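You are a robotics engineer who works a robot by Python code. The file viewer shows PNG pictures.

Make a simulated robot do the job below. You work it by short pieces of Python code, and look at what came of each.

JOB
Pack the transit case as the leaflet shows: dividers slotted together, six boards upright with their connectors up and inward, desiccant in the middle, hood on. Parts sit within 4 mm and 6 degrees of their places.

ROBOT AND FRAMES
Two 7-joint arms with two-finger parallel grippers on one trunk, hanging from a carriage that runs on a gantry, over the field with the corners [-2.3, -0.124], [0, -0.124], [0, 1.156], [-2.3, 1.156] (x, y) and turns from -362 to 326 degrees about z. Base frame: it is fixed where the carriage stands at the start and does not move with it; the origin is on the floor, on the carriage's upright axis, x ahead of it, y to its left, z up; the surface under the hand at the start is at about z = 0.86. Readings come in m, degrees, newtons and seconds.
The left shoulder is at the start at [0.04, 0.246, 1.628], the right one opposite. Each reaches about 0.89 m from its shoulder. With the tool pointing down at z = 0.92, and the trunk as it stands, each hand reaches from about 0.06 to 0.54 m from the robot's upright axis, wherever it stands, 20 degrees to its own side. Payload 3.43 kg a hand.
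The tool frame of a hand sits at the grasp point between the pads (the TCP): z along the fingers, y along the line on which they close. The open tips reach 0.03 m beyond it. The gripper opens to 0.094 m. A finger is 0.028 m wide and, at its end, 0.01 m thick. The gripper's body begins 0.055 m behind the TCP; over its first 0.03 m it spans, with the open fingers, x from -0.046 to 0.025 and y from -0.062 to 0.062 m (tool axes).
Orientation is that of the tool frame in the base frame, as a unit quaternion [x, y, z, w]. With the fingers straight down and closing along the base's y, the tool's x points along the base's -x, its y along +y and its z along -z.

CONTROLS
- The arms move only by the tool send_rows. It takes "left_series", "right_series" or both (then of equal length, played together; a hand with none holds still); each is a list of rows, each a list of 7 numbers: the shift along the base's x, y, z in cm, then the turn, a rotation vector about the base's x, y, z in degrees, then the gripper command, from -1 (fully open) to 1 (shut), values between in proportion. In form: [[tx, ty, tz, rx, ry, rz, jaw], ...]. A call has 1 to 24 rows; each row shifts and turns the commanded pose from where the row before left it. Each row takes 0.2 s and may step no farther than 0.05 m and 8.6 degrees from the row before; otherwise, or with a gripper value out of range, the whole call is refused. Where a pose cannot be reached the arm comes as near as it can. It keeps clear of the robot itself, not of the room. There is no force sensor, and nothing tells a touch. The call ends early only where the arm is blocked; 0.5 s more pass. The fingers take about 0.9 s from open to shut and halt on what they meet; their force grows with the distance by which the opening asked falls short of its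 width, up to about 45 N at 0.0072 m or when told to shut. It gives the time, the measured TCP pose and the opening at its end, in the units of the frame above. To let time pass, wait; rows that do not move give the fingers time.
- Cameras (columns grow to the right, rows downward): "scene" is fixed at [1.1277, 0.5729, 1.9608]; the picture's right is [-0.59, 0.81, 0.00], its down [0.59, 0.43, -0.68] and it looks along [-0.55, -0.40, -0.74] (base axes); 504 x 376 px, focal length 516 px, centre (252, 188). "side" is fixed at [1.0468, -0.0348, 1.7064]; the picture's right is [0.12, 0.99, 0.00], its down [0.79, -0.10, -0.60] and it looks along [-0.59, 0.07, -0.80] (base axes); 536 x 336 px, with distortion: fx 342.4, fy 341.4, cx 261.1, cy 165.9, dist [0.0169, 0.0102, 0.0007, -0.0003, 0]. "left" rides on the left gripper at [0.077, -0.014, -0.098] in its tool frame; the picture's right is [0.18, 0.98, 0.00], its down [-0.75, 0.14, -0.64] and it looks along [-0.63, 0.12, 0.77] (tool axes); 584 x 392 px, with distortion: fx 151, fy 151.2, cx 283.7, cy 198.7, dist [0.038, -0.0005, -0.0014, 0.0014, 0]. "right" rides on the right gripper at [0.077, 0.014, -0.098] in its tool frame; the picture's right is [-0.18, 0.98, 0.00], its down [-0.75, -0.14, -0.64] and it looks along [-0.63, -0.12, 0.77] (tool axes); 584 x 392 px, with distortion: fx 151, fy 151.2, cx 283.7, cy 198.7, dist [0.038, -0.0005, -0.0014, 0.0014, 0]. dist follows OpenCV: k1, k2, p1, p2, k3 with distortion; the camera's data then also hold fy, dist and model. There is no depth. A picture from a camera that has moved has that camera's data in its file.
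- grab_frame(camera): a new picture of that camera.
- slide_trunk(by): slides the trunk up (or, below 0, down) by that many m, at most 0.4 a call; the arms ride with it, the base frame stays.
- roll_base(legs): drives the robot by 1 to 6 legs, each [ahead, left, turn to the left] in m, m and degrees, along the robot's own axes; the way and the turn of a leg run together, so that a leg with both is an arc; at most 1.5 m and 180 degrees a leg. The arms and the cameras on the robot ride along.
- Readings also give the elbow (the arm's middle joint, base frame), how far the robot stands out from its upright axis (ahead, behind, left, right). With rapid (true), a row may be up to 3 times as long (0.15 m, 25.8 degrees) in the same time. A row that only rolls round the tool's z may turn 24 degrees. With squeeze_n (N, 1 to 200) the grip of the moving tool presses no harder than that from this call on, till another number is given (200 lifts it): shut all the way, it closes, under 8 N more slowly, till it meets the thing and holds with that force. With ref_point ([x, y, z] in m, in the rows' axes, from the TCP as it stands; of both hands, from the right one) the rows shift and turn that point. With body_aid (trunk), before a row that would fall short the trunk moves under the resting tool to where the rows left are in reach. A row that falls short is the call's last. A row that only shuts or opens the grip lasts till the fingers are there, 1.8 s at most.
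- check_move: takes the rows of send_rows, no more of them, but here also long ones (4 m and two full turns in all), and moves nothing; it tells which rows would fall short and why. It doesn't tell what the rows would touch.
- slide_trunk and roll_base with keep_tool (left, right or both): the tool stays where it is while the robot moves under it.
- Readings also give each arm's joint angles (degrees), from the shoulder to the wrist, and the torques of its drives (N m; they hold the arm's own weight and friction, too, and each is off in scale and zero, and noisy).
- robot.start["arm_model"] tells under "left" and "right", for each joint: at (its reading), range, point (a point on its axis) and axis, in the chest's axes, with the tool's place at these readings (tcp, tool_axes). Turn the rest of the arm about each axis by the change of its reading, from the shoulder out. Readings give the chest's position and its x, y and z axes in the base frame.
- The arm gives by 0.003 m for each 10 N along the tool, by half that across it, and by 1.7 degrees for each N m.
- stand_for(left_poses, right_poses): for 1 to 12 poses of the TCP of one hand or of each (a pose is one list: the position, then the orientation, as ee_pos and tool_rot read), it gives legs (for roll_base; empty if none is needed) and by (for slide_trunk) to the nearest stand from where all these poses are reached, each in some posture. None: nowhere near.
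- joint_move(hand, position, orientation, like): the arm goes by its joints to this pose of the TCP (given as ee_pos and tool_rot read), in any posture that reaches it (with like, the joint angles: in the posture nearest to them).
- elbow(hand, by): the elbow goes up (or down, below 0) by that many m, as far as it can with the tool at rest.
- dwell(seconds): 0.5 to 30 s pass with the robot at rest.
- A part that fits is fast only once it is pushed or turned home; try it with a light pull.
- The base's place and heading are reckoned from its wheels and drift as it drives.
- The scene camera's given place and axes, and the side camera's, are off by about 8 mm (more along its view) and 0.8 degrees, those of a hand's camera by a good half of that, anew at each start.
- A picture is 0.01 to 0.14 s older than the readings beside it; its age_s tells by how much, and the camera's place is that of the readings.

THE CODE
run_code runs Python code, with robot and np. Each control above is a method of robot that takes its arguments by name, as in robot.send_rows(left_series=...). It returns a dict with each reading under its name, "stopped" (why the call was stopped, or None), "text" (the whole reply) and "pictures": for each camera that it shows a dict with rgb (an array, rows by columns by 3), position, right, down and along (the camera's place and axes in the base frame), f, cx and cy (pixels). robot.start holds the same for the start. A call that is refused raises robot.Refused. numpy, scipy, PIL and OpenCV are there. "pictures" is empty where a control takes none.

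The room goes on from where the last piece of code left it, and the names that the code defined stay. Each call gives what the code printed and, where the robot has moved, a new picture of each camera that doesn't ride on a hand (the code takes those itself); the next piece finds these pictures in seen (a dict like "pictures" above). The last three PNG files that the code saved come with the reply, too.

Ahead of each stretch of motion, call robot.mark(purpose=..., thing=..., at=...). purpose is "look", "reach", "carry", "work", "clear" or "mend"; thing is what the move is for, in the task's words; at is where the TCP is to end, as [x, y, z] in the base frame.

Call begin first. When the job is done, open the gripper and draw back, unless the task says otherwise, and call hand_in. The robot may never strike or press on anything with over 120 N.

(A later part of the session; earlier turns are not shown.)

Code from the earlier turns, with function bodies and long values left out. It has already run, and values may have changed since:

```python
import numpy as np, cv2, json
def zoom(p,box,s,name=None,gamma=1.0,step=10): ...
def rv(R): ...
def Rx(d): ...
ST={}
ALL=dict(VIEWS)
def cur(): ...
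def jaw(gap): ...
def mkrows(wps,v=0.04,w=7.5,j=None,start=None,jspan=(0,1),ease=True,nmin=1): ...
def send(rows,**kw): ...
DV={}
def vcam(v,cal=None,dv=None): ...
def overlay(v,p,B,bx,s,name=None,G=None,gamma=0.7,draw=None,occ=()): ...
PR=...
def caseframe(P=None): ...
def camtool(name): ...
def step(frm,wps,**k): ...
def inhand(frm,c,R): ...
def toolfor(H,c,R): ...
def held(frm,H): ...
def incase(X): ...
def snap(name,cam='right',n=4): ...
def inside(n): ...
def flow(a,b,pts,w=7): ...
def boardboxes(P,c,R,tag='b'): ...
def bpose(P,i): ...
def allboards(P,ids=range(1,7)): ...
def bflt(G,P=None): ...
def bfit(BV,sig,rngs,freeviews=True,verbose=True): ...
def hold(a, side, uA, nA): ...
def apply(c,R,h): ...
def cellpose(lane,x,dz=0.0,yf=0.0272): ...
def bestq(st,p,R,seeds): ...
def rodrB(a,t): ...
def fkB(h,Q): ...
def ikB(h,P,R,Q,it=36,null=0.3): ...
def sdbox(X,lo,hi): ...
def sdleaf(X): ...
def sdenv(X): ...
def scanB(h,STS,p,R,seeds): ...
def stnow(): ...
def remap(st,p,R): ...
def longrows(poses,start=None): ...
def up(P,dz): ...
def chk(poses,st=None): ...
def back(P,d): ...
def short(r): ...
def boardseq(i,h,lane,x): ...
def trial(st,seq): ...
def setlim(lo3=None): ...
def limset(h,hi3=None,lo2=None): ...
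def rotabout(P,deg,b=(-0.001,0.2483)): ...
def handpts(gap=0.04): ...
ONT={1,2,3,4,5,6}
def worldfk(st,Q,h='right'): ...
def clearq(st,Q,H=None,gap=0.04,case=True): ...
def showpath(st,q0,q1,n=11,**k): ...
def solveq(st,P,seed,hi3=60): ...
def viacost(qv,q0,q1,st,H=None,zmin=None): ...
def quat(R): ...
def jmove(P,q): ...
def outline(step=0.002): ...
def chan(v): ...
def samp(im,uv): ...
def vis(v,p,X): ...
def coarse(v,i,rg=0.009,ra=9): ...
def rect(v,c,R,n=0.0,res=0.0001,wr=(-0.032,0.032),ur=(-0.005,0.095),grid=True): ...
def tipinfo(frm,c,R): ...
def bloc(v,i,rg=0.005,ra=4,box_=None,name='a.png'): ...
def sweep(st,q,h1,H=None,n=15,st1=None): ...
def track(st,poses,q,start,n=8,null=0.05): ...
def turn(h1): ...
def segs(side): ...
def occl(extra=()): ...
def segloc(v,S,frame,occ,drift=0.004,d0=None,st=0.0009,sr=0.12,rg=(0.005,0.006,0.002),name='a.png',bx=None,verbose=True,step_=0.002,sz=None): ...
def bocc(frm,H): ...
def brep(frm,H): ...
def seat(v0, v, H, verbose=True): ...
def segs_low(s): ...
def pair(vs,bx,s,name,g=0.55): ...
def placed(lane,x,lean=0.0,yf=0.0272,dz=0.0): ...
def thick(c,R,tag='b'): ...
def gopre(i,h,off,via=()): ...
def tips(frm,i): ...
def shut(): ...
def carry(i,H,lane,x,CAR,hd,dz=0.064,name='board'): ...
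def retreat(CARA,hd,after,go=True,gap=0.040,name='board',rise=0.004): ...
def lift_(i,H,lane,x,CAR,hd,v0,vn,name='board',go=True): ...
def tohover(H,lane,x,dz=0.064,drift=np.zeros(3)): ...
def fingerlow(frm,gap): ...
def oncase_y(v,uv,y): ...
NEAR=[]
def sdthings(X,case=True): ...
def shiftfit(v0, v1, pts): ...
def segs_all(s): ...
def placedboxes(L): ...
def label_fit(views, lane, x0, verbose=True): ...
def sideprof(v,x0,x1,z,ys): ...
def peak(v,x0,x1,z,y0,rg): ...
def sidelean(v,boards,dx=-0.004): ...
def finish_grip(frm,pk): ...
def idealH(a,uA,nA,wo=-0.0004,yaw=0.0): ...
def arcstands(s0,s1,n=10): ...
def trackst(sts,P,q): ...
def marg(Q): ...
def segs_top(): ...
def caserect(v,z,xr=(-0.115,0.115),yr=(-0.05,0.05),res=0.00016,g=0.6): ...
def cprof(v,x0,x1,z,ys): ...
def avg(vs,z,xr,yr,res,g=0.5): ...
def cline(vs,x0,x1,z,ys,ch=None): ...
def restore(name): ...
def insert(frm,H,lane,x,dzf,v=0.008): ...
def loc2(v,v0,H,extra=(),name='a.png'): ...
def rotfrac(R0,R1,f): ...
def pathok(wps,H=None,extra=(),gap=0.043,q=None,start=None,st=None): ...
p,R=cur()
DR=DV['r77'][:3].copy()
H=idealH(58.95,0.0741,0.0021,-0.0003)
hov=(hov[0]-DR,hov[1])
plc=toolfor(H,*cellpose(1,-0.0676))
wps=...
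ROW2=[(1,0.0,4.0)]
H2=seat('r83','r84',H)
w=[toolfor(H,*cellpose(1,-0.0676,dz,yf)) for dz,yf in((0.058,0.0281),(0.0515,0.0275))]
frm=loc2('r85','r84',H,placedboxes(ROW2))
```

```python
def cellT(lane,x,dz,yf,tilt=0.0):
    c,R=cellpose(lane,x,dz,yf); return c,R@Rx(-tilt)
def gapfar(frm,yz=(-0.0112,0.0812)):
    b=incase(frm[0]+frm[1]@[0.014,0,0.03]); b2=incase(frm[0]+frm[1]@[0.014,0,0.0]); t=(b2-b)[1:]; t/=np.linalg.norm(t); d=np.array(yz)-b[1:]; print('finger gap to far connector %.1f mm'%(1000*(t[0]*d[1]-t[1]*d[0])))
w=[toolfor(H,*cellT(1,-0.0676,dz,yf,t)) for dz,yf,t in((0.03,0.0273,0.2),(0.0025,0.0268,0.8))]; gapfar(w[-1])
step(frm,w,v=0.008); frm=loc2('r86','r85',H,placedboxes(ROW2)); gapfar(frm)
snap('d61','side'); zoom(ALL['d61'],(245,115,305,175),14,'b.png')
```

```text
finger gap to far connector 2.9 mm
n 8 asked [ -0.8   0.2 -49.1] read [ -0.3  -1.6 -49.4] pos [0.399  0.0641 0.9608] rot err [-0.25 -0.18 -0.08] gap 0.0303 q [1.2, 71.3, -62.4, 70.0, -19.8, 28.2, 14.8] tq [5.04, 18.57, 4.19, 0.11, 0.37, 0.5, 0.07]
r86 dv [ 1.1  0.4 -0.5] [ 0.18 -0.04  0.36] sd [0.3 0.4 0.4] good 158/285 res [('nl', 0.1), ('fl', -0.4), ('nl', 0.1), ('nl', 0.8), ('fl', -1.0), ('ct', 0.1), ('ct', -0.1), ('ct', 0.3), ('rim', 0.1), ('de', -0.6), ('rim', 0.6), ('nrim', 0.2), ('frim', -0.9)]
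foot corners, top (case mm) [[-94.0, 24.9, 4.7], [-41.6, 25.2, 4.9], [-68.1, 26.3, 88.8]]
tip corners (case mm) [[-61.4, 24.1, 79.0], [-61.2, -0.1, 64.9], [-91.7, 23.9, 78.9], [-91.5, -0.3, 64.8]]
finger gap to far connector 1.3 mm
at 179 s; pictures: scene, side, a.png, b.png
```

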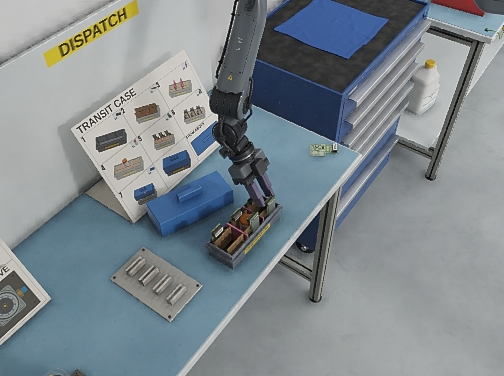

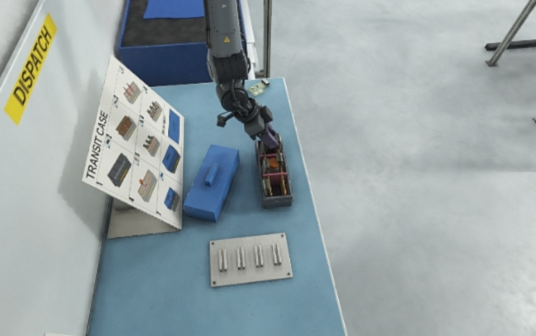

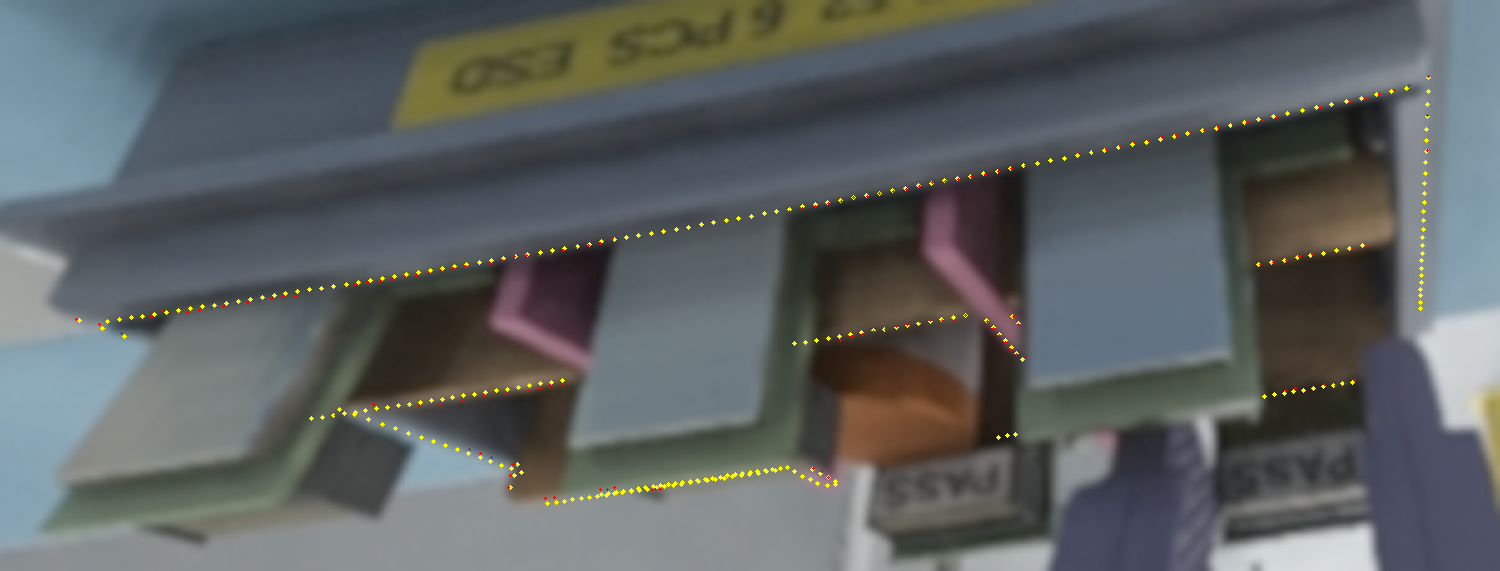

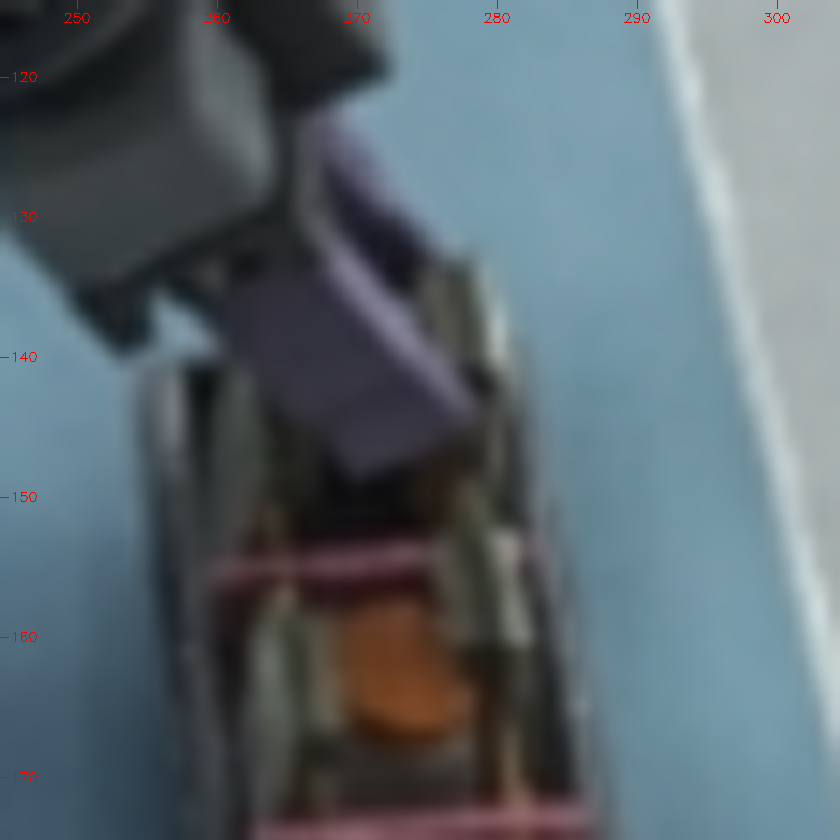

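```python
snap('s61','scene')
ptsF=np.array([(x,y,z) for x in np.arange(-0.08,0.1101,0.0015) for y,z in [(0.039,zz) for zz in np.arange(-0.003,0.046,0.002)]]+[(0.105,y,z) for y in np.arange(-0.044,0.044,0.0015) for z in np.arange(-0.003,0.046,0.002)])
print('case shift',shiftfit('s57','s61',ptsF)*[1000,1000,1])
fin=(frm[0]+[0.0002,0.0014,-0.0026],frm[1])
step(frm,[fin]); frm=loc2('r87','r86',H,placedboxes(ROW2),name=None); gapfar(frm)
ft=incase(held(frm,H)[0])*1000; print(ft)
if ft[2]<3.3 and 25.4<ft[1]<27.3 and abs(ft[0]+67.6)<1.8:
    robot.mark(purpose='clear',thing='board 5',at=back(cur(),0.04)[0].tolist())
    r=send([[0,0,0,0,0,0,jaw(0.043)]]); print(ST['right_finger_gap'],r['t']); snap('r88'); pair(['r87','r88'],(225,140,325,215),8,'a.png',0.7)
```

```text
case shift [-0.0264  0.0826 -0.0357]
n 1 asked [ 0.2  1.4 -2.6] read [-0.7  2.3 -2.4] pos [0.3983 0.0664 0.9584] rot err [-0.2   0.02 -0.4 ] gap 0.0303 q [1.5, 70.8, -62.4, 69.5, -20.0, 28.1, 14.6] tq [4.99, 18.18, 3.93, -0.08, 0.31, 0.38, 0.03]
r87 dv [ 1.7  0.5 -0.8] [ 0.21 -0.15  0.47] sd [0.3 0.4 0.4] good 167/244 res [('nl', 0.0), ('fl', -0.1), ('nl', 0.5), ('nl', 0.3), ('fl', -0.3), ('ct', 0.1), ('ct', -0.1), ('ct', -0.0), ('rim', 0.4), ('de', -0.3), ('rim', 0.5), ('nrim', 0.3), ('frim', 0.1)]
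foot corners, top (case mm) [[-93.9, 26.5, 2.6], [-41.4, 27.0, 2.8], [-68.1, 28.0, 86.7]]
tip corners (case mm) [[-61.4, 25.8, 76.9], [-61.1, 1.6, 62.8], [-91.7, 25.5, 76.7], [-91.4, 1.3, 62.6]]
finger gap to far connector 1.6 mm
[-67.658   26.7531   2.7054]
0.0433 180.7
at 181 s; pictures: scene, side, a.png
```

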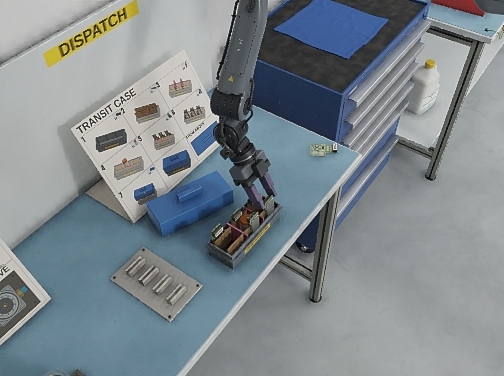

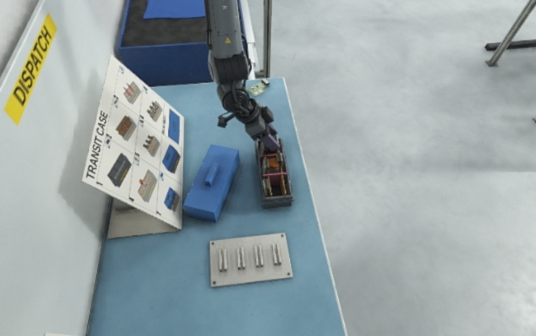

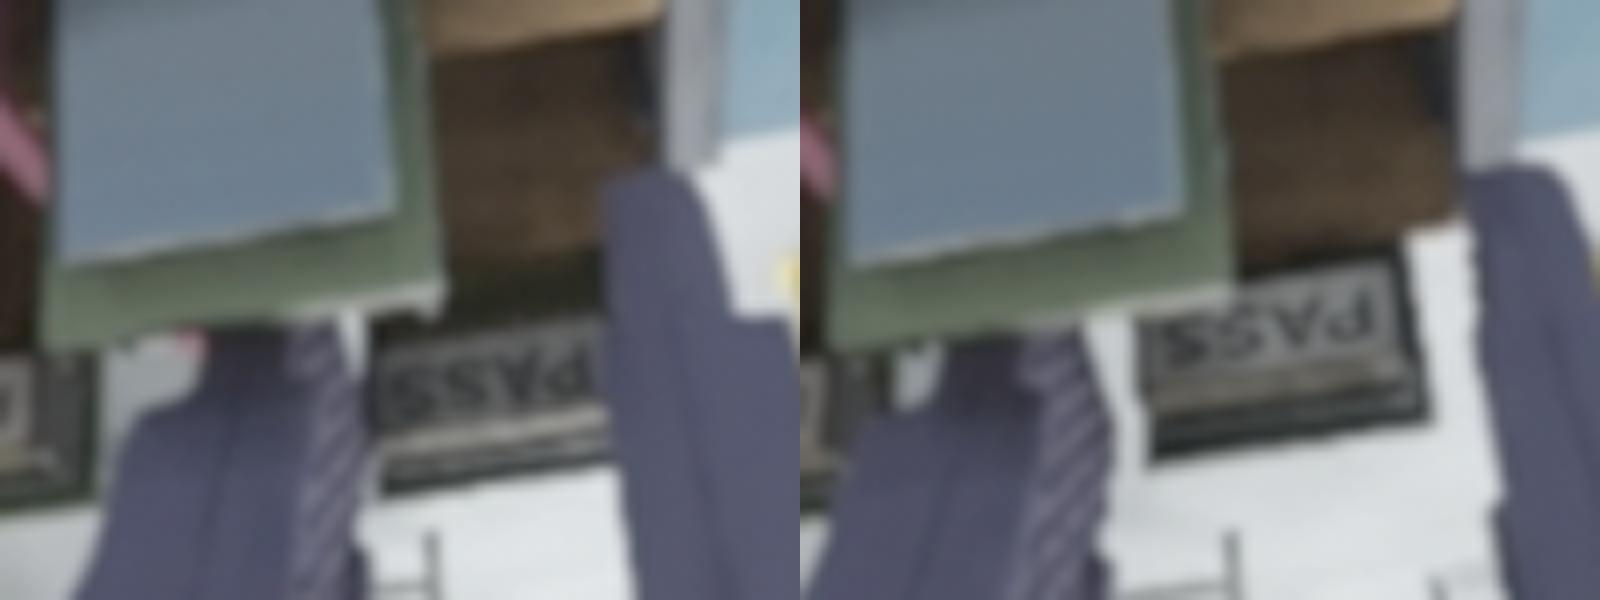

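```python
NEAR.append(-0.0676); ROW2.append((1,-0.0676,3.5))
P_=dict(PR); DV['r46']=np.zeros(6)
for v in('r72','r46'):
    PR.update(P_); PR['b4x'],PR['b4y']=0.2301,0.1394
    for i in(4,6): coarse(v,i,0.009,4); print('   ',i,PR['b%dx'%i],PR['b%dy'%i],np.degrees(PR['b%da'%i]))
PR.update(P_)
coarse('r81',6,0.01,4) if vis('r81',vcam('r81'),bpose(PR,6)[0][None]).all() else print('not in r81')
print(PR['b6x'],PR['b6y'],np.degrees(PR['b6a']))
```

```text
coarse r72 4 42.0 [0.1 3.5 0. ] -2.0
    4 0.2301997492756285 0.14286799874627026 153.18472813099885
coarse r72 6 31.0 [6.9 4.4 0. ] -2.0
    6 0.10277816903041165 0.043637944964106064 29.528374614656993
coarse r46 4 31.0 [0.6 3.7 0. ] -1.0
    4 0.23065219599011716 0.14313879805640084 154.18472813099888
coarse r46 6 28.0 [5.9 2.4 0. ] -2.0
    6 0.10177816903041165 0.04163794496410606 29.528374614656993
not in r81
0.09583048699830761 0.039258509785586294 31.528374614656993
at 181 s; pictures: none, as the robot has not moved
```

```python
PR['b6x'],PR['b6y'],PR['b6a']=0.102,0.040,np.radians(30.0); S=stnow(); p,R=cur(); u6=bpose(PR,6)[1][:,1]
for a,uA in((50,0.078),(54,0.0765),(58,0.075)):
    h6=hold(a,1,uA,0.002); pk6=apply(*bpose(PR,6),h6); pre6=(pk6[0]+u6*0.010+[0,0,0.026],pk6[1])
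    for sd in([-47,0,-24,79,70,1,-132],[-7,11,-84,43,53,-95,-44],[-20,10,0,70,40,-60,0],[-30,0,-40,70,0,-80,-100],[0,0,-100,60,0,-90,100],[0,10,-60,60,-60,-60,120]):
        s,q=scanB('right',[S],*pk6,[sd]); s2,q2=scanB('right',[S],*pre6,[q[0]] if s[0]>-50 else [sd])
        if s[0]>3: print(a,np.round(q[0]),np.round(s),np.round(q2[0]),np.round(s2))
print(pk6,np.degrees(rv(pk6[1]@R.T)))
```

```text
50 [ -46.   -3.  -17.   65.   66.  -10. -108.] [18.] [ -50.   -3.  -18.   73.   68.  -11. -112.] [16.]
50 [  -2.   29. -119.   71.   47.  -94.  -24.] [21.] [   2.   33. -121.   82.   28. -100.   -5.] [15.]
50 [  -3.   28. -120.   69.   56.  -94.  -31.] [21.] [   3.   32. -122.   81.   31. -100.   -8.] [15.]
50 [  -3.   29. -120.   70.   52.  -94.  -27.] [21.] [   3.   32. -122.   81.   30. -100.   -6.] [15.]
50 [  -1.   30. -103.   73.  -37.  -94.   45.] [21.] [  -3.   34. -101.   81.  -32. -100.   39.] [15.]
50 [  -1.   29. -102.   70.  -49.  -94.   55.] [21.] [  -4.   34.  -99.   80.  -38. -100.   44.] [15.]
54 [ -43.   -7.  -13.   59.   68.   -4. -109.] [16.] [ -48.   -7.  -14.   68.   69.   -4. -113.] [15.]
54 [  -3.   27. -119.   67.   45.  -97.  -22.] [18.] [   1.   31. -119.   78.   25. -103.   -4.] [12.]
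54 [  -4.   26. -120.   65.   53.  -97.  -29.] [18.] [   1.   31. -120.   78.   28. -103.   -6.] [12.]
54 [  -3.   26. -119.   66.   49.  -97.  -25.] [18.] [   1.   31. -119.   78.   27. -103.   -5.] [12.]
54 [  -3.   28. -100.   69.  -37.  -97.   43.] [18.] [  -5.   32.  -99.   78.  -30. -103.   37.] [12.]
54 [ -4.  26. -98.  66. -49. -97.  54.] [18.] [  -6.   32.  -96.   77.  -36. -103.   41.] [12.]
58 [ -39.  -11.   -8.   53.   69.    3. -108.] [12.] [ -45.  -11.  -10.   63.   71.    2. -113.] [12.]
58 [  -4.   24. -118.   63.   45. -100.  -22.] [15.] [  -1.   29. -117.   75.   23. -105.   -3.] [10.]
58 [  -5.   23. -119.   60.   53. -100.  -29.] [15.] [  -0.   28. -118.   74.   26. -105.   -5.] [10.]
58 [  -4.   24. -118.   62.   47. -100.  -24.] [15.] [  -0.   29. -117.   75.   24. -105.   -4.] [10.]
58 [  -5.   26.  -97.   65.  -36. -100.   42.] [15.] [  -6.   30.  -97.   74.  -28. -105.   34.] [10.]
58 [  -5.   24.  -95.   61.  -50. -100.   53.] [15.] [  -7.   29.  -95.   73.  -34. -106.   38.] [9.]
(array([0.0484, 0.1165, 0.8952]), array([[ 0.265 , -0.866 ,  0.424 ],
       [-0.4589, -0.5   , -0.7344],
       [ 0.848 ,  0.    , -0.5299]])) [-85.9784 -22.4378  24.1044]
at 181 s; pictures: none, as the robot has not moved
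```

```python
h6=hold(52,1,0.0772,0.002); pk6=apply(*bpose(PR,6),h6); pre6=(pk6[0]+u6*0.008+[0,0,0.022],pk6[1])
wps=[(p+[0,-0.011,0.031],R),(np.array([0.365,0.06,1.03]),rotfrac(R,pre6[1],0.15)),(np.array([0.20,0.10,0.995]),rotfrac(R,pre6[1],0.6)),(pre6[0]+[0.012,0.004,0.022],rotfrac(R,pre6[1],0.94)),pre6]
ok=pathok(wps,extra=[pk6,up(pk6,-0.005),up(pk6,0.03)]); print(len(mkrows(wps,v=0.032,w=8)))
Q=track(S,wps,ST['right_joint angles'],cur(),n=6); print(np.round(Q[::3]))
```

```text
OK end q [   1.   26. -128.   72.   60. -102.  -31.] marg [64, 65, 65, 65, 61, 54, 47, 36, 30, 29, 33, 0, 9, 12, 12, 13] {'env': [60, 64, 69, 74, 79, 84, 89, 96, 103, 110, 117, 124, 131, 125, 120, 114, 107, 100, 94, 85, 76, 68, 60, 52, 45, 41, 38, 34, 31, 28, 24], 'case': [-5, -6, -2, 3, 8, 7, 7, 13, 20, 27, 34, 41, 49, 46, 53, 71, 94, 115, 137, 156, 177, 198, 221, 243, 266, 268, 270, 272, 274, 276, 277], 'b6': [245, 248, 250, 252, 253, 254, 256, 254, 251, 249, 248, 247, 246, 220, 196, 172, 149, 127, 109, 91, 76, 64, 50, 41, 34, 31, 27, 24, 21, 18, 16]}
15
[[   1.   71.  -62.   70.  -20.   28.   15.]
 [   0.   73.  -62.   73.  -19.   28.   16.]
 [  -1.   76.  -61.   75.  -18.   28.   17.]
 [  -4.   83.  -62.   87.  -15.   18.   19.]
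 [  -5.   88.  -63.   97.  -13.    8.   20.]
 [ -10.   86.  -67.  111.   -8.  -27.   13.]
 [ -15.   73.  -76.  115.   13.  -60.  -10.]
 [  -1.   50. -111.  101.   72.  -78.  -50.]
 [   8.   27. -138.   80.   74. -105.  -37.]
 [   4.   28. -133.   77.   66. -103.  -33.]
 [   1.   26. -128.   72.   60. -102.  -31.]]
at 181 s; pictures: scene, side
```

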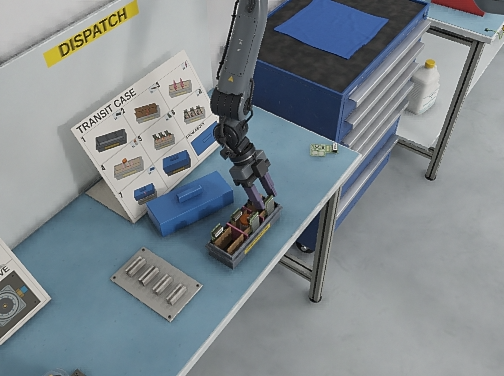

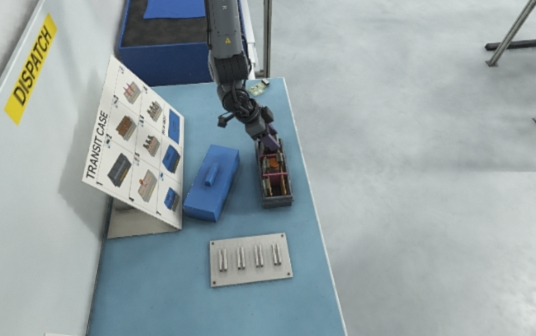

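```python
robot.mark(purpose='reach',thing='board 6',at=pk6[0].tolist())
step((p,R),wps,v=0.03,w=7.5,j=jaw(0.040),jspan=(0.3,0.6)); print(ST['chest position'])
frm=bloc('r89',6,0.008,4); snap('d62','side'); zoom(ALL['d62'],(245,125,305,215),10,'b.png')
```

```text
n 16 asked [-352.7   54.   -37.6] read [-352.6   53.9  -34.9] pos [0.0449 0.1226 0.9216] rot err [ 0.14  0.15 -0.05] gap 0.0401 q [1.4, 33.3, -117.6, 81.4, 18.2, -100.5, 1.9] tq [-3.82, 5.61, -2.02, 4.89, 0.08, -0.81, 0.03]
[-0.0039, 0.4625, 1.587]
coarse r89 6 44.0 [-1. -0.  0.] 0.0
b6x 0.1006(0.9), b6y 0.0402(0.9), b6a 29.6093(4.2)
r89 [ 0.  -0.  -0.1] [ 0.   -0.01  0.  ]
A [-8.9 84.1 25.6] B [-8.8 66.8 47.6] w off -0.7 tilt 51.8 y axis [-0.27  0.19]
at 186 s; pictures: scene, side, a.png, b.png
```

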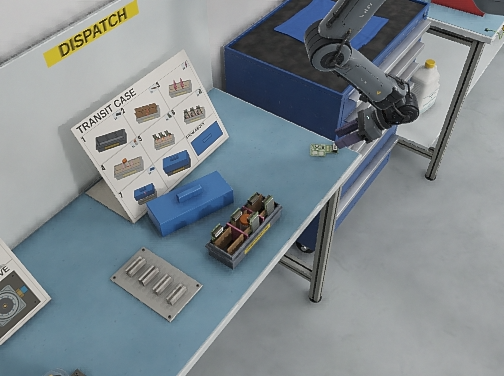

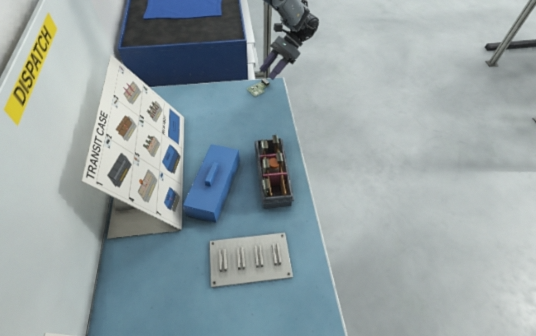

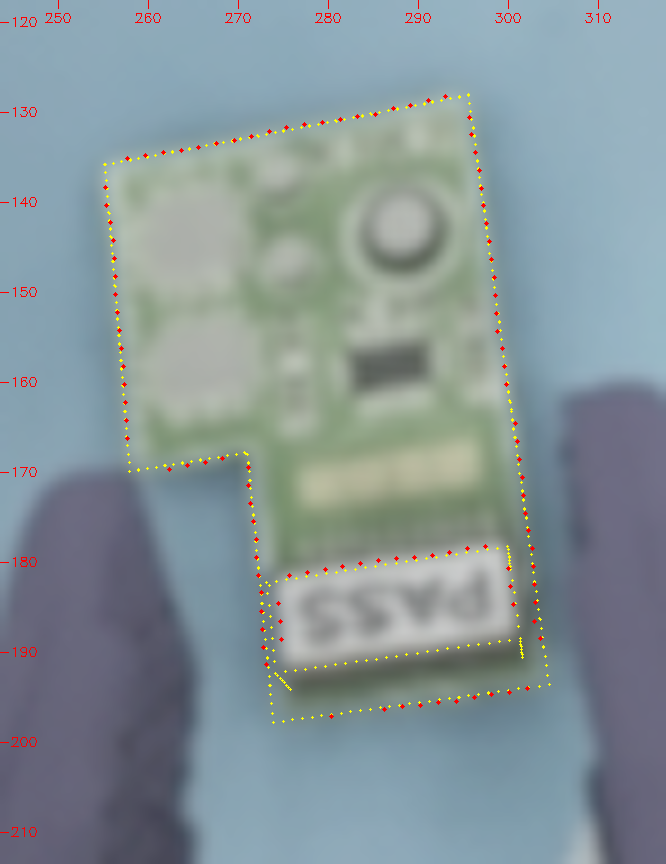

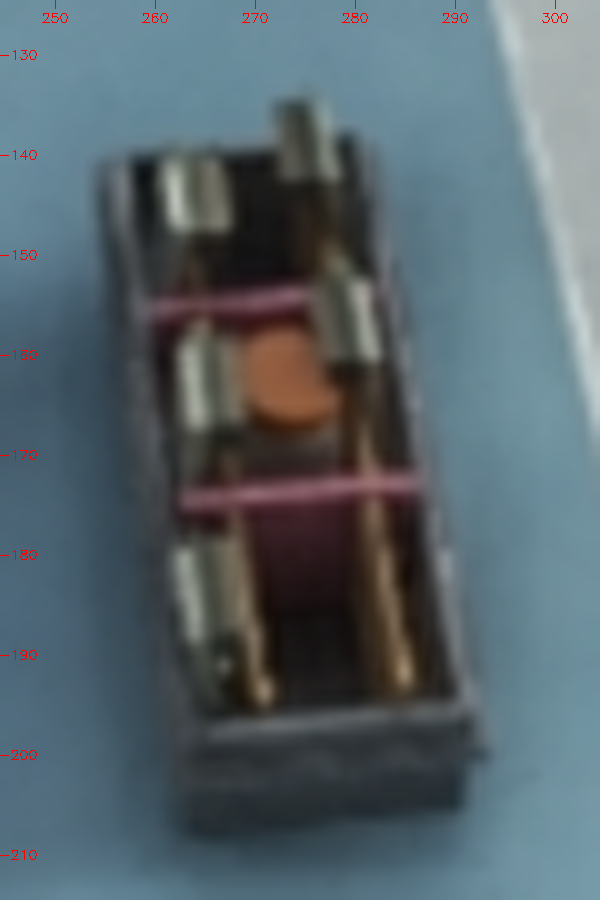

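```python
pk6=apply(*bpose(PR,6),hold(52,1,0.077,0.0018)); off=cur()[0]-frm[0]
c=short(chk([(pk6[0]+off,pk6[1]),up((pk6[0]+off,pk6[1]),-0.005)])); print(c)
if c=='OK':
    step(frm,[pk6],v=0.009); frm=bloc('r90',6,0.003,2); A_,B_,wo=tips(frm,6)
    if abs(wo)<2.2 and 0.8<A_[2]<2.9 and 58.7<B_[1]<61.0:
        shut(); frm=bloc('r91',6,0.003,2)
```

```text
OK
n 4 asked [  4.1  -5.8 -23.9] read [  4.4  -8.1 -25.8] pos [0.0493 0.1145 0.8958] rot err [-0.03 -0.46  0.31] gap 0.0401 q [-0.8, 31.1, -114.9, 74.2, 17.6, -96.5, 1.4] tq [-4.11, 6.05, -1.89, 4.94, 0.01, -0.76, 0.01]
coarse r90 6 45.0 [-0.  0.  0.] 0.0
b6x 0.1005(0.8), b6y 0.0400(0.8), b6a 29.3738(3.6)
r90 [0.  0.  0.2] [ 0.   -0.04  0.  ]
A [-8.  76.1  0.9] B [-8.  59.  23.1] w off 0.2 tilt 52.4 y axis [-0.51 -0.38]
gap 0.0302 [0.0494 0.1143 0.8957] [-4.29, 5.09, -2.36, 4.82, 0.12, -0.8, 0.09] 188.3
coarse r91 6 48.0 [0.5 0.3 0. ] 1.0
b6x 0.1011(0.9), b6y 0.0399(0.8), b6a 30.3733(4.7)
r91 [-0.   0.   0.2] [-0.01  0.02  0.  ]
A [-7.4 76.4  0.9] B [-7.7 59.3 23. ] w off 0.7 tilt 52.3 y axis [ 0.46 -0.24]
at 188 s; pictures: scene, side, a.png
```

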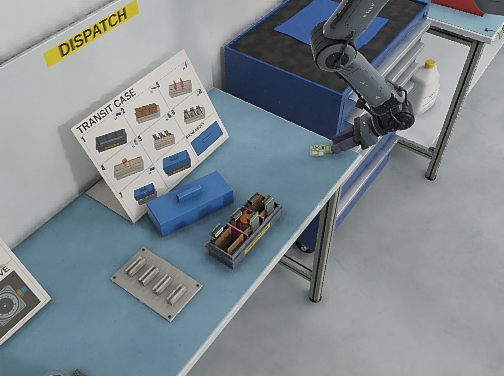

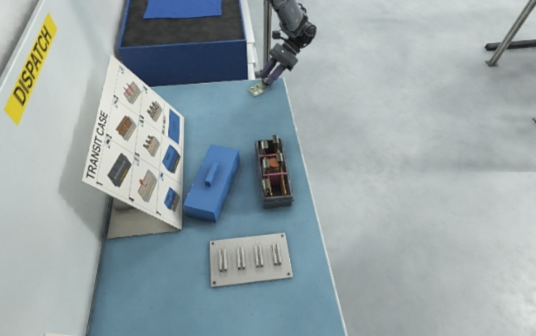

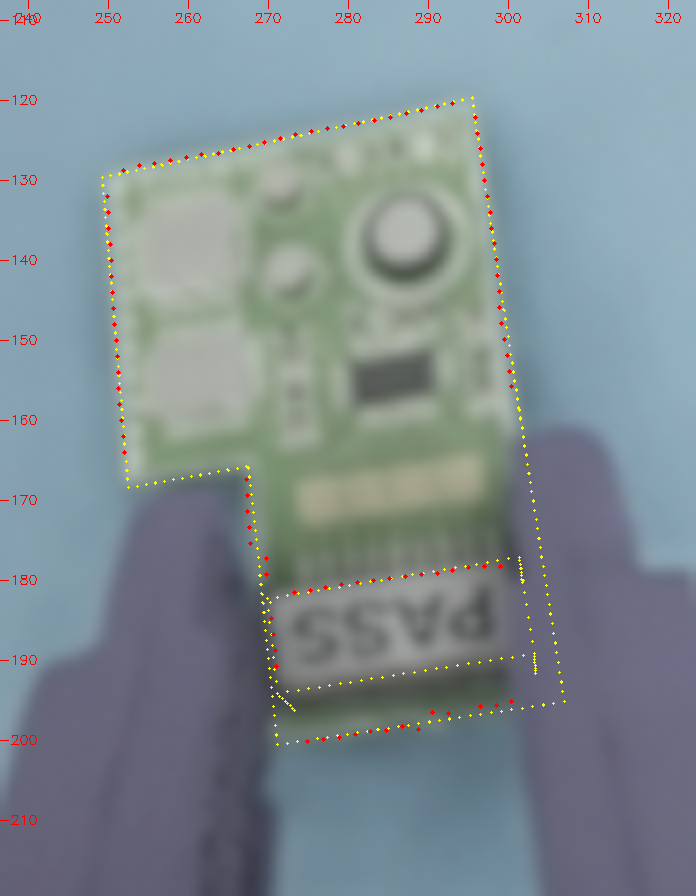

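```python
H=idealH(52.35,0.0762,0.0009,-0.0001); ONT.discard(6); p,R=cur(); DR=np.array([0.0015,0.0005,-0.0003])
hov=toolfor(H,*cellpose(1,0.0676,0.062,0.0278)); hov=(hov[0]-DR,hov[1]); plc=toolfor(H,*cellpose(1,0.0676)); print(hov[0],np.degrees(rv(hov[1]@R.T)))
wps=[(p+[0.002,0,0.022],R),(p+[0.06,0.0,0.075],rotfrac(R,hov[1],0.2)),(np.array([0.30,0.11,1.045]),rotfrac(R,hov[1],0.6)),(hov[0]+[-0.045,0.012,0.05],rotfrac(R,hov[1],0.95)),(hov[0]+[-0.003,0.001,0.022],hov[1]),hov]
ok=pathok(wps,H,extra=[plc,up(plc,-0.005)],gap=0.03); print(len(mkrows(wps,v=0.032,w=7.5)))
```

```text
[0.5331 0.0647 1.0188] [ 87.6518  23.3204 -23.6747]
OK end q [  44.   67. -106.   52.  -11.   51.   31.] marg [19, 18, 16, 15, 18, 21, 15, 11, 19, 26, 32, 35, 37, 38, 38, 39, 40, 41, 41] {'env': [-2, 2, 5, 9, 13, 16, 20, 24, 28, 32, 37, 41, 46, 50, 55, 62, 69, 77, 86, 87, 90, 94, 98, 104, 110, 106, 101, 97, 93, 89, 84, 81, 77, 73, 70, 66, 62], 'case': [240, 240, 239, 239, 239, 238, 238, 230, 221, 213, 205, 196, 188, 160, 131, 103, 76, 52, 33, 9, 10, 9, 14, 20, 25, 21, 17, 12, 8, 5, 10, 10, 11, 11, 12, 9, 6]}
19
at 188 s; pictures: scene, side
```

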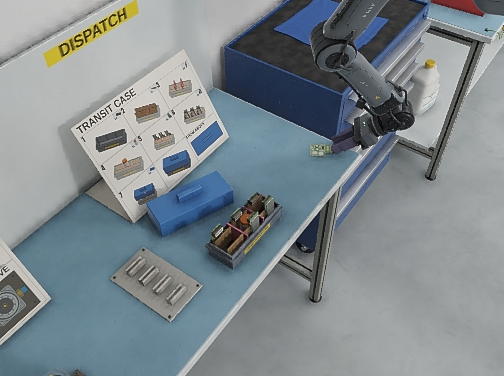

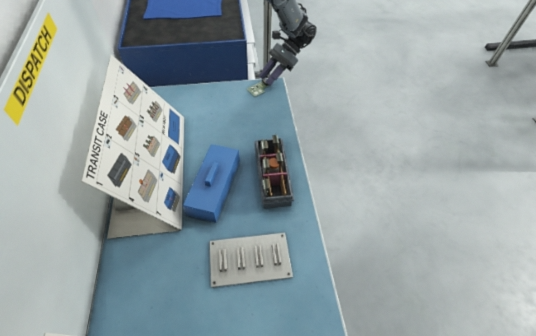

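```python
wps=[(p+[0.002,0,0.022],R),(p+[0.06,0.0,0.08],rotfrac(R,hov[1],0.2)),(np.array([0.29,0.115,1.075]),rotfrac(R,hov[1],0.6)),(hov[0]+[-0.05,0.012,0.068],rotfrac(R,hov[1],0.96)),(hov[0]+[-0.002,0.001,0.038],hov[1]),hov]
if pathok(wps,H,extra=[plc,up(plc,-0.005)],gap=0.03):
    robot.mark(purpose='carry',thing='board 6',at=plc[0].tolist())
    step((p,R),wps,v=0.032,w=7.5)
    frm=loc2('r92','r87',H,placedboxes(ROW2)); H2=seat('r91','r92',H); brep(frm,H2); pair(['r91','r92'],(235,110,325,215),8,'b.png',0.7)
```

```text
OK end q [  45.   67. -109.   52.   -9.   51.   33.] marg [19, 18, 16, 15, 18, 21, 14, 4, 12, 20, 28, 31, 33, 33, 34, 35, 36, 37, 38] {'env': [-2, 2, 5, 9, 13, 16, 20, 25, 30, 35, 40, 45, 51, 59, 69, 79, 90, 102, 116, 115, 116, 118, 120, 124, 128, 124, 119, 114, 110, 105, 100, 94, 88, 81, 75, 69, 62], 'case': [240, 240, 239, 239, 239, 238, 238, 230, 221, 213, 205, 196, 188, 162, 136, 111, 90, 73, 56, 38, 36, 34, 36, 39, 44, 39, 34, 30, 25, 21, 19, 15, 12, 12, 12, 12, 6]}
n 20 asked [483.7 -49.6 123.1] read [481.1 -46.1 124.3] pos [0.5305 0.0682 1.02  ] rot err [-0.27  0.11 -0.09] gap 0.0302 q [42.4, 66.1, -103.5, 51.0, -13.4, 51.0, 29.1] tq [10.51, 14.81, 4.06, -2.1, 0.59, 0.45, 0.03]
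r92 dv [ 1.8  2.2 -2.2] [ 0.19 -0.1   0.22] sd [0.3 0.3 0.3] good 212/365 res [('nl', -0.4), ('fl', 0.1), ('nl', -0.3), ('nl', 0.0), ('ct', 0.2), ('ct', -0.1), ('ct', -0.0), ('ct', -0.2), ('ct', -0.4), ('ct', -0.4), ('ct', -0.3), ('cv', 0.2), ('cv', 0.6), ('ce', 0.2), ('de', 0.4), ('rim', 0.1), ('de', -1.0), ('rim', 0.7), ('nrim', 0.7), ('frim', 0.5)]
foot corners, top (case mm) [[38.1, 32.5, 63.6], [90.5, 32.8, 63.5], [64.5, 32.7, 147.6]]
tip corners (case mm) [[71.3, 31.8, 139.7], [71.3, 9.7, 122.6], [41.1, 31.7, 139.8], [41.1, 9.5, 122.7]]
seat change mm [-0.1  -1.09  0.73] deg [ 3.05 -0.31  0.59] rms 0.52
foot corners, top (case mm) [[38.8, 35.9, 62.7], [91.2, 35.9, 63.2], [64.3, 31.5, 146.8]]
at 193 s; pictures: scene, side, a.png, b.png
```

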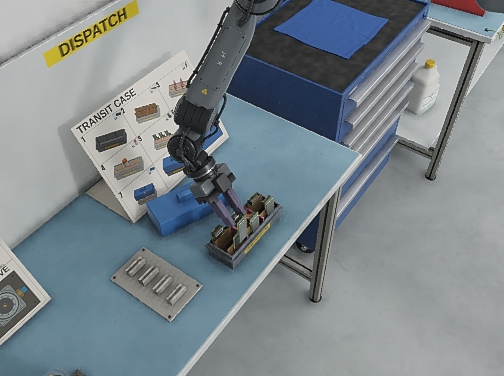

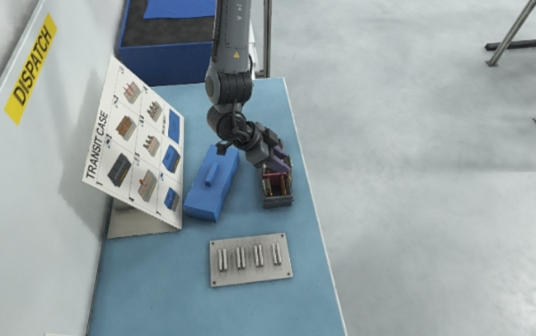

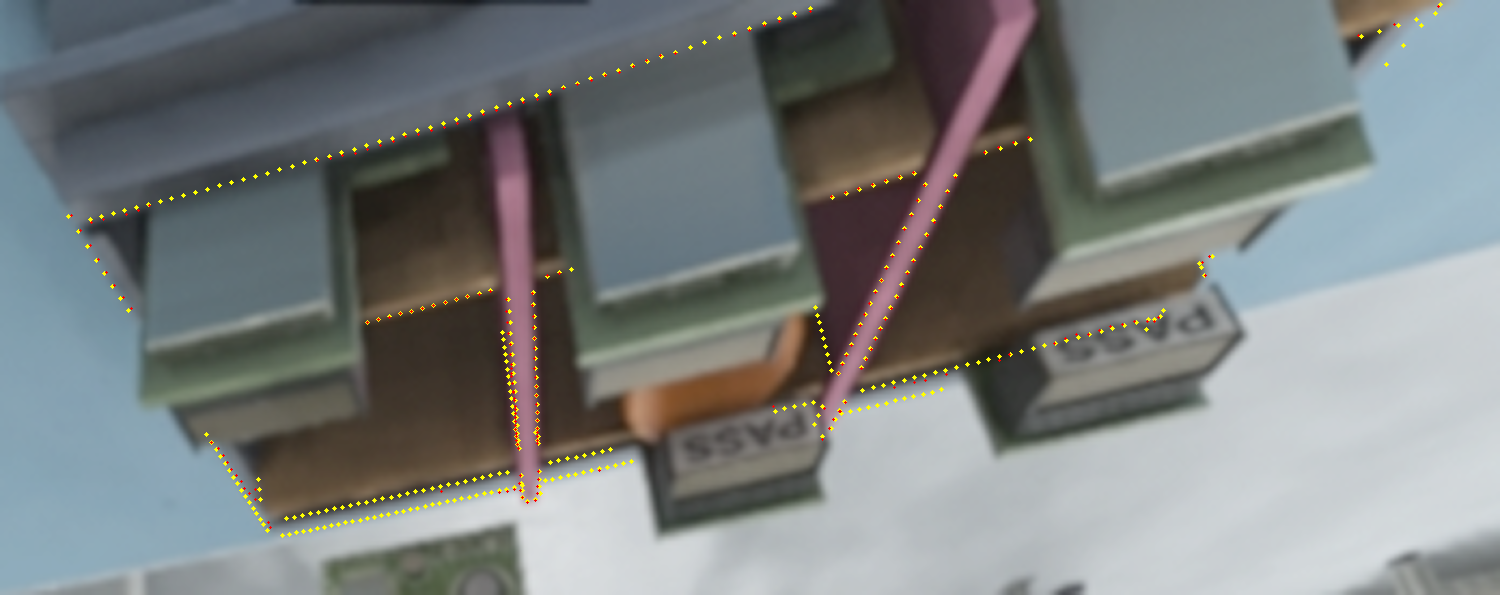

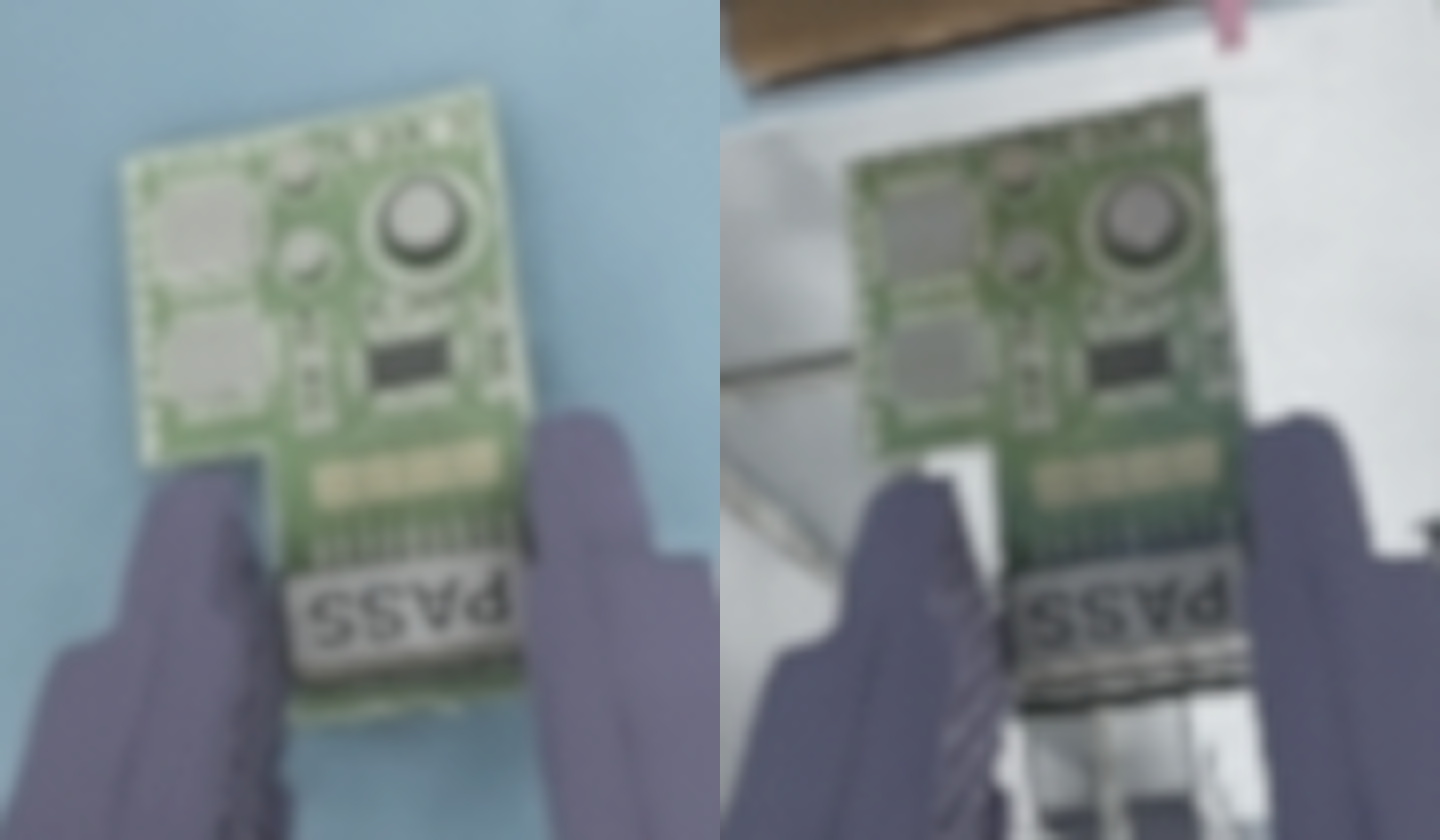

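```python
PR['kw']=0.0050
def placed(lane,x,lean=0.0,yf=0.0272,dz=0.0):
    c,R=cellpose(lane,x,dz,yf); return c,R@Rx(lean)
BRD={'f+':(-1,0.0687,-5.6,0.0255),'f0':(-1,0.001,0.1,0.0252),'f-':(-1,-0.0678,4.6,0.028),'n0':(1,0.0,4.0,0.0272),'n-':(1,-0.0676,3.8,0.0268)}
def brdboxes(pad=0.0):
    o={}
    for k,(l,x,a,yf) in BRD.items():
        c,R=placed(l,x,a,yf,-0.001); o.update({n:(b[0],b[1],b[2]+pad) for n,b in thick(c,R,k).items()})
    return o
def loc2(v,v0,H,name='a.png',**k):
    if v not in ALL: snap(v)
    d0=DV[v0].copy() if isinstance(v0,str) else v0; DV[v]=d0.copy()
    frm=segloc(v,segs(-1),caseframe(),occl(list(brdboxes(0.002).values())+(bocc(camtool(v),H) if H else [])),drift=0.0005,d0=d0,rg=(0.003,0.003,0.002),name=name,**k)
    if H: brep(frm,H); fingerlow(frm,ALL[v]['gap'])
    return frm
D0=np.array([0.0015,0.0008,-0.0004,*np.radians([0.1,0,0.2])])
for v in('r77','r78','r79','r84','r85','r86','r87'): loc2(v,D0,None,name=None,verbose=False); print(v,np.round(DV[v][:3]*1000,1),np.round(np.degrees(DV[v][3:]),2))
frm=loc2('r92',D0,H)
overlay('r92',vcam('r92'),brdboxes(),(220,0,470,130),6,'b.png')
```

```text
r77 [ 1.9  0.1 -0.9] [ 0.06 -0.01  0.17]
r78 [ 1.8  0.9 -0.9] [0.08 0.03 0.23]
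r79 [2.  0.7 0.3] [0.12 0.03 0.25]
r84 [ 2.4  1.1 -0.3] [ 0.14 -0.08  0.22]
r85 [ 1.5  1.1 -0.7] [ 0.11 -0.02  0.25]
r86 [ 2.9  3.  -2.3] [0.07 0.07 0.22]
r87 [ 2.2  1.8 -1.4] [0.09 0.06 0.28]
r92 dv [ 1.8  2.7 -2. ] [ 0.03 -0.02  0.19] sd [0.4 0.3 0.4] good 138/281 res [('nl', -0.2), ('nl', -0.1), ('nl', 0.1), ('fl', 1.1), ('ct', 0.3), ('ct', 0.1), ('ct', 0.0), ('ct', -0.1), ('ct', -0.4), ('ct', -0.3), ('ct', -0.2), ('cv', 0.2), ('cv', 0.6), ('ce', 0.2), ('de', -0.9), ('rim', 0.8), ('frim', 0.3)]
foot corners, top (case mm) [[38.1, 32.6, 63.4], [90.5, 32.9, 63.2], [64.5, 33.0, 147.3]]
tip corners (case mm) [[71.3, 32.1, 139.5], [71.4, 9.9, 122.4], [41.1, 32.0, 139.6], [41.2, 9.8, 122.5]]
at 193 s; pictures: a.png, b.png
```

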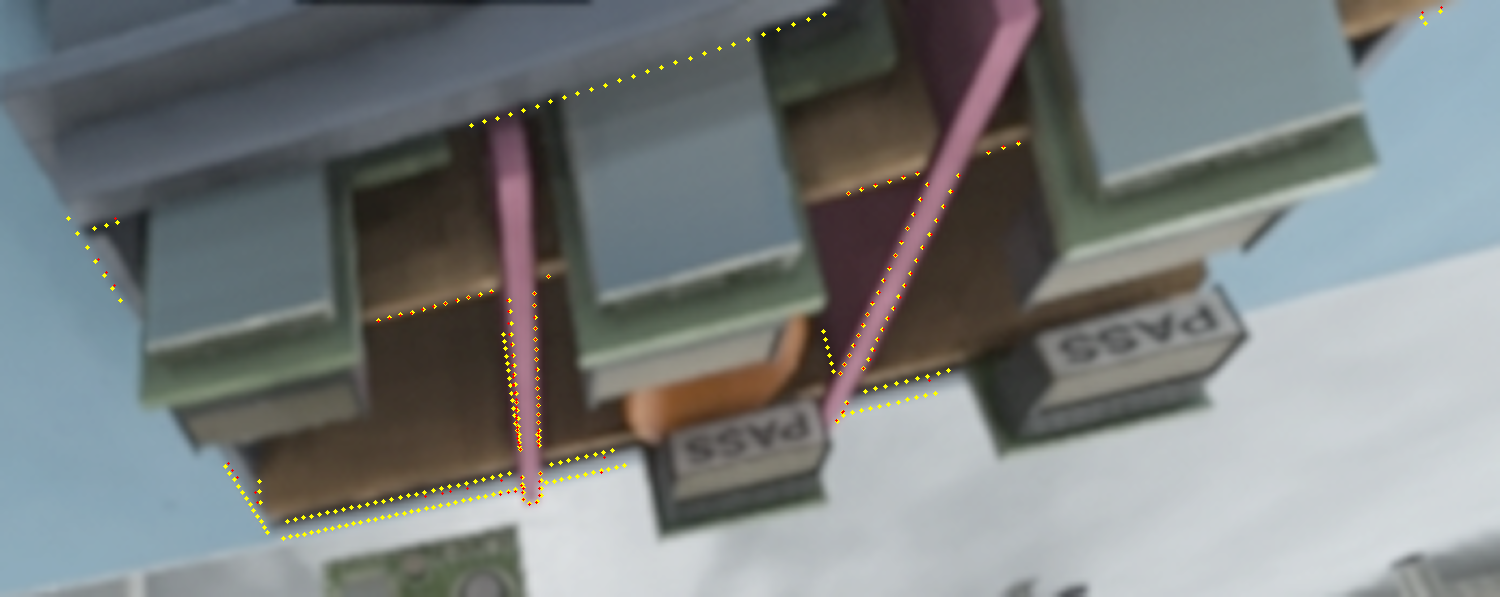

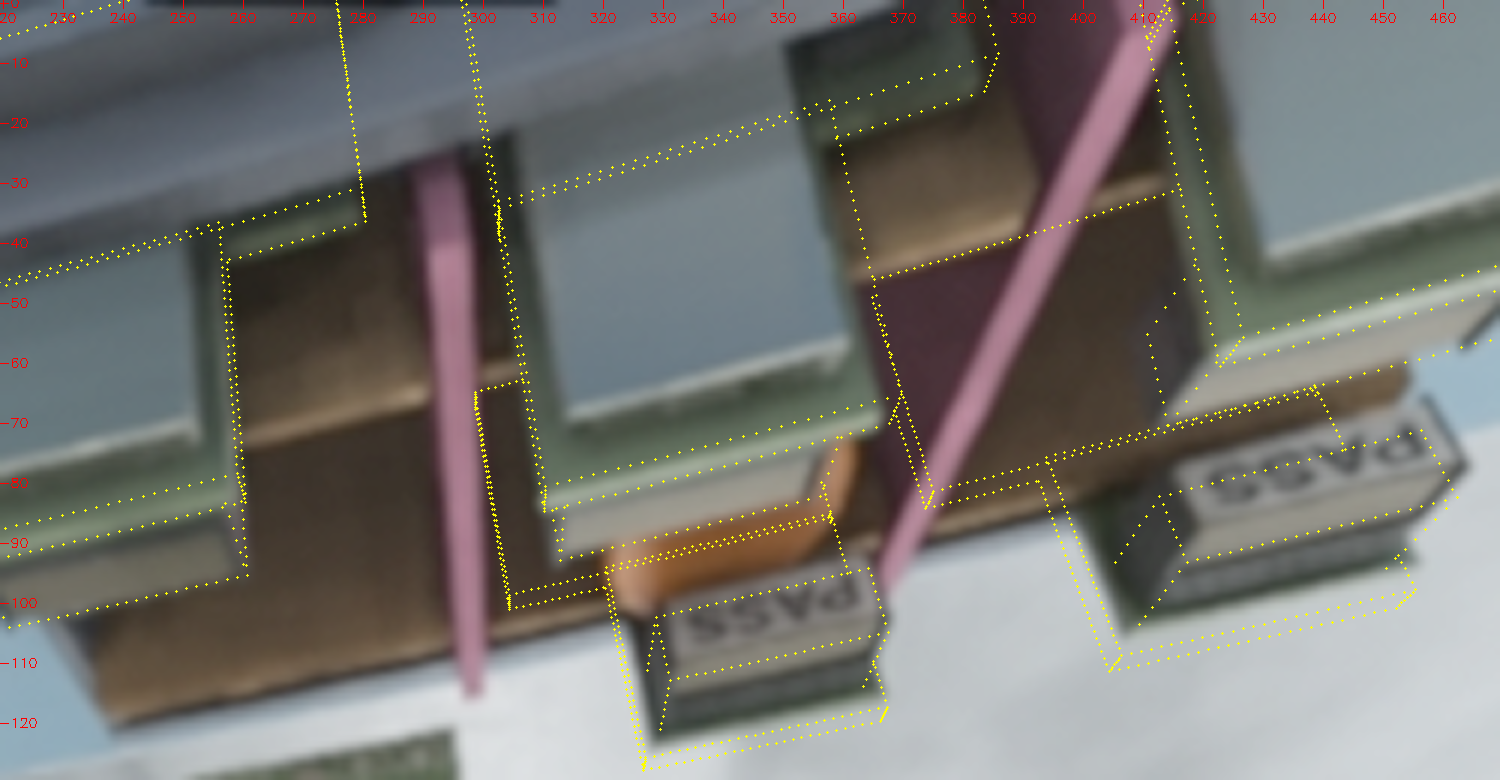

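```python
w=[toolfor(H,*cellpose(1,0.0676,dz,yf)) for dz,yf in((0.0595,0.0285),(0.052,0.0275))]
step(frm,w,v=0.006); frm=loc2('r93',np.array([0.0016,0.0018,-0.0012,*np.radians([0.05,0,0.2])]),H)
snap('d63','side'); overlay('d63',vcam('d63'),{**thick(*held(frm,H)),**inside(4)},(260,150,305,210),14,'b.png'); zoom(ALL['d63'],(260,150,305,210),14,'c.png')
```

```text
n 4 asked [ 2.9 -5.5 -8.9] read [ 4.7 -9.1 -8.1] pos [0.5352 0.0591 1.0119] rot err [ 0.14 -0.1   0.27] gap 0.0302 q [40.4, 63.6, -102.7, 45.8, -11.9, 53.7, 29.2] tq [9.9, 15.54, 3.89, -2.43, 0.77, 0.45, 0.08]
r93 dv [ 1.6  2.7 -1.6] [ 0.02 -0.01  0.29] sd [0.4 0.3 0.4] good 147/268 res [('nl', 0.0), ('fl', 0.6), ('nl', 0.1), ('fl', 0.7), ('nl', 0.3), ('fl', -0.8), ('ct', 0.3), ('ct', -0.1), ('ct', 0.0), ('ct', 0.0), ('ct', -0.5), ('ct', -0.2), ('ct', -0.1), ('cv', 0.5), ('ce', 0.0), ('de', -0.3), ('rim', 1.0), ('nrim', -0.9)]
foot corners, top (case mm) [[42.4, 25.9, 55.6], [94.8, 26.3, 55.9], [68.3, 25.9, 139.8]]
tip corners (case mm) [[75.1, 25.1, 132.0], [75.4, 3.0, 114.8], [44.9, 24.9, 131.9], [45.2, 2.7, 114.7]]
at 194 s; pictures: scene, side, a.png, b.png, c.png
```

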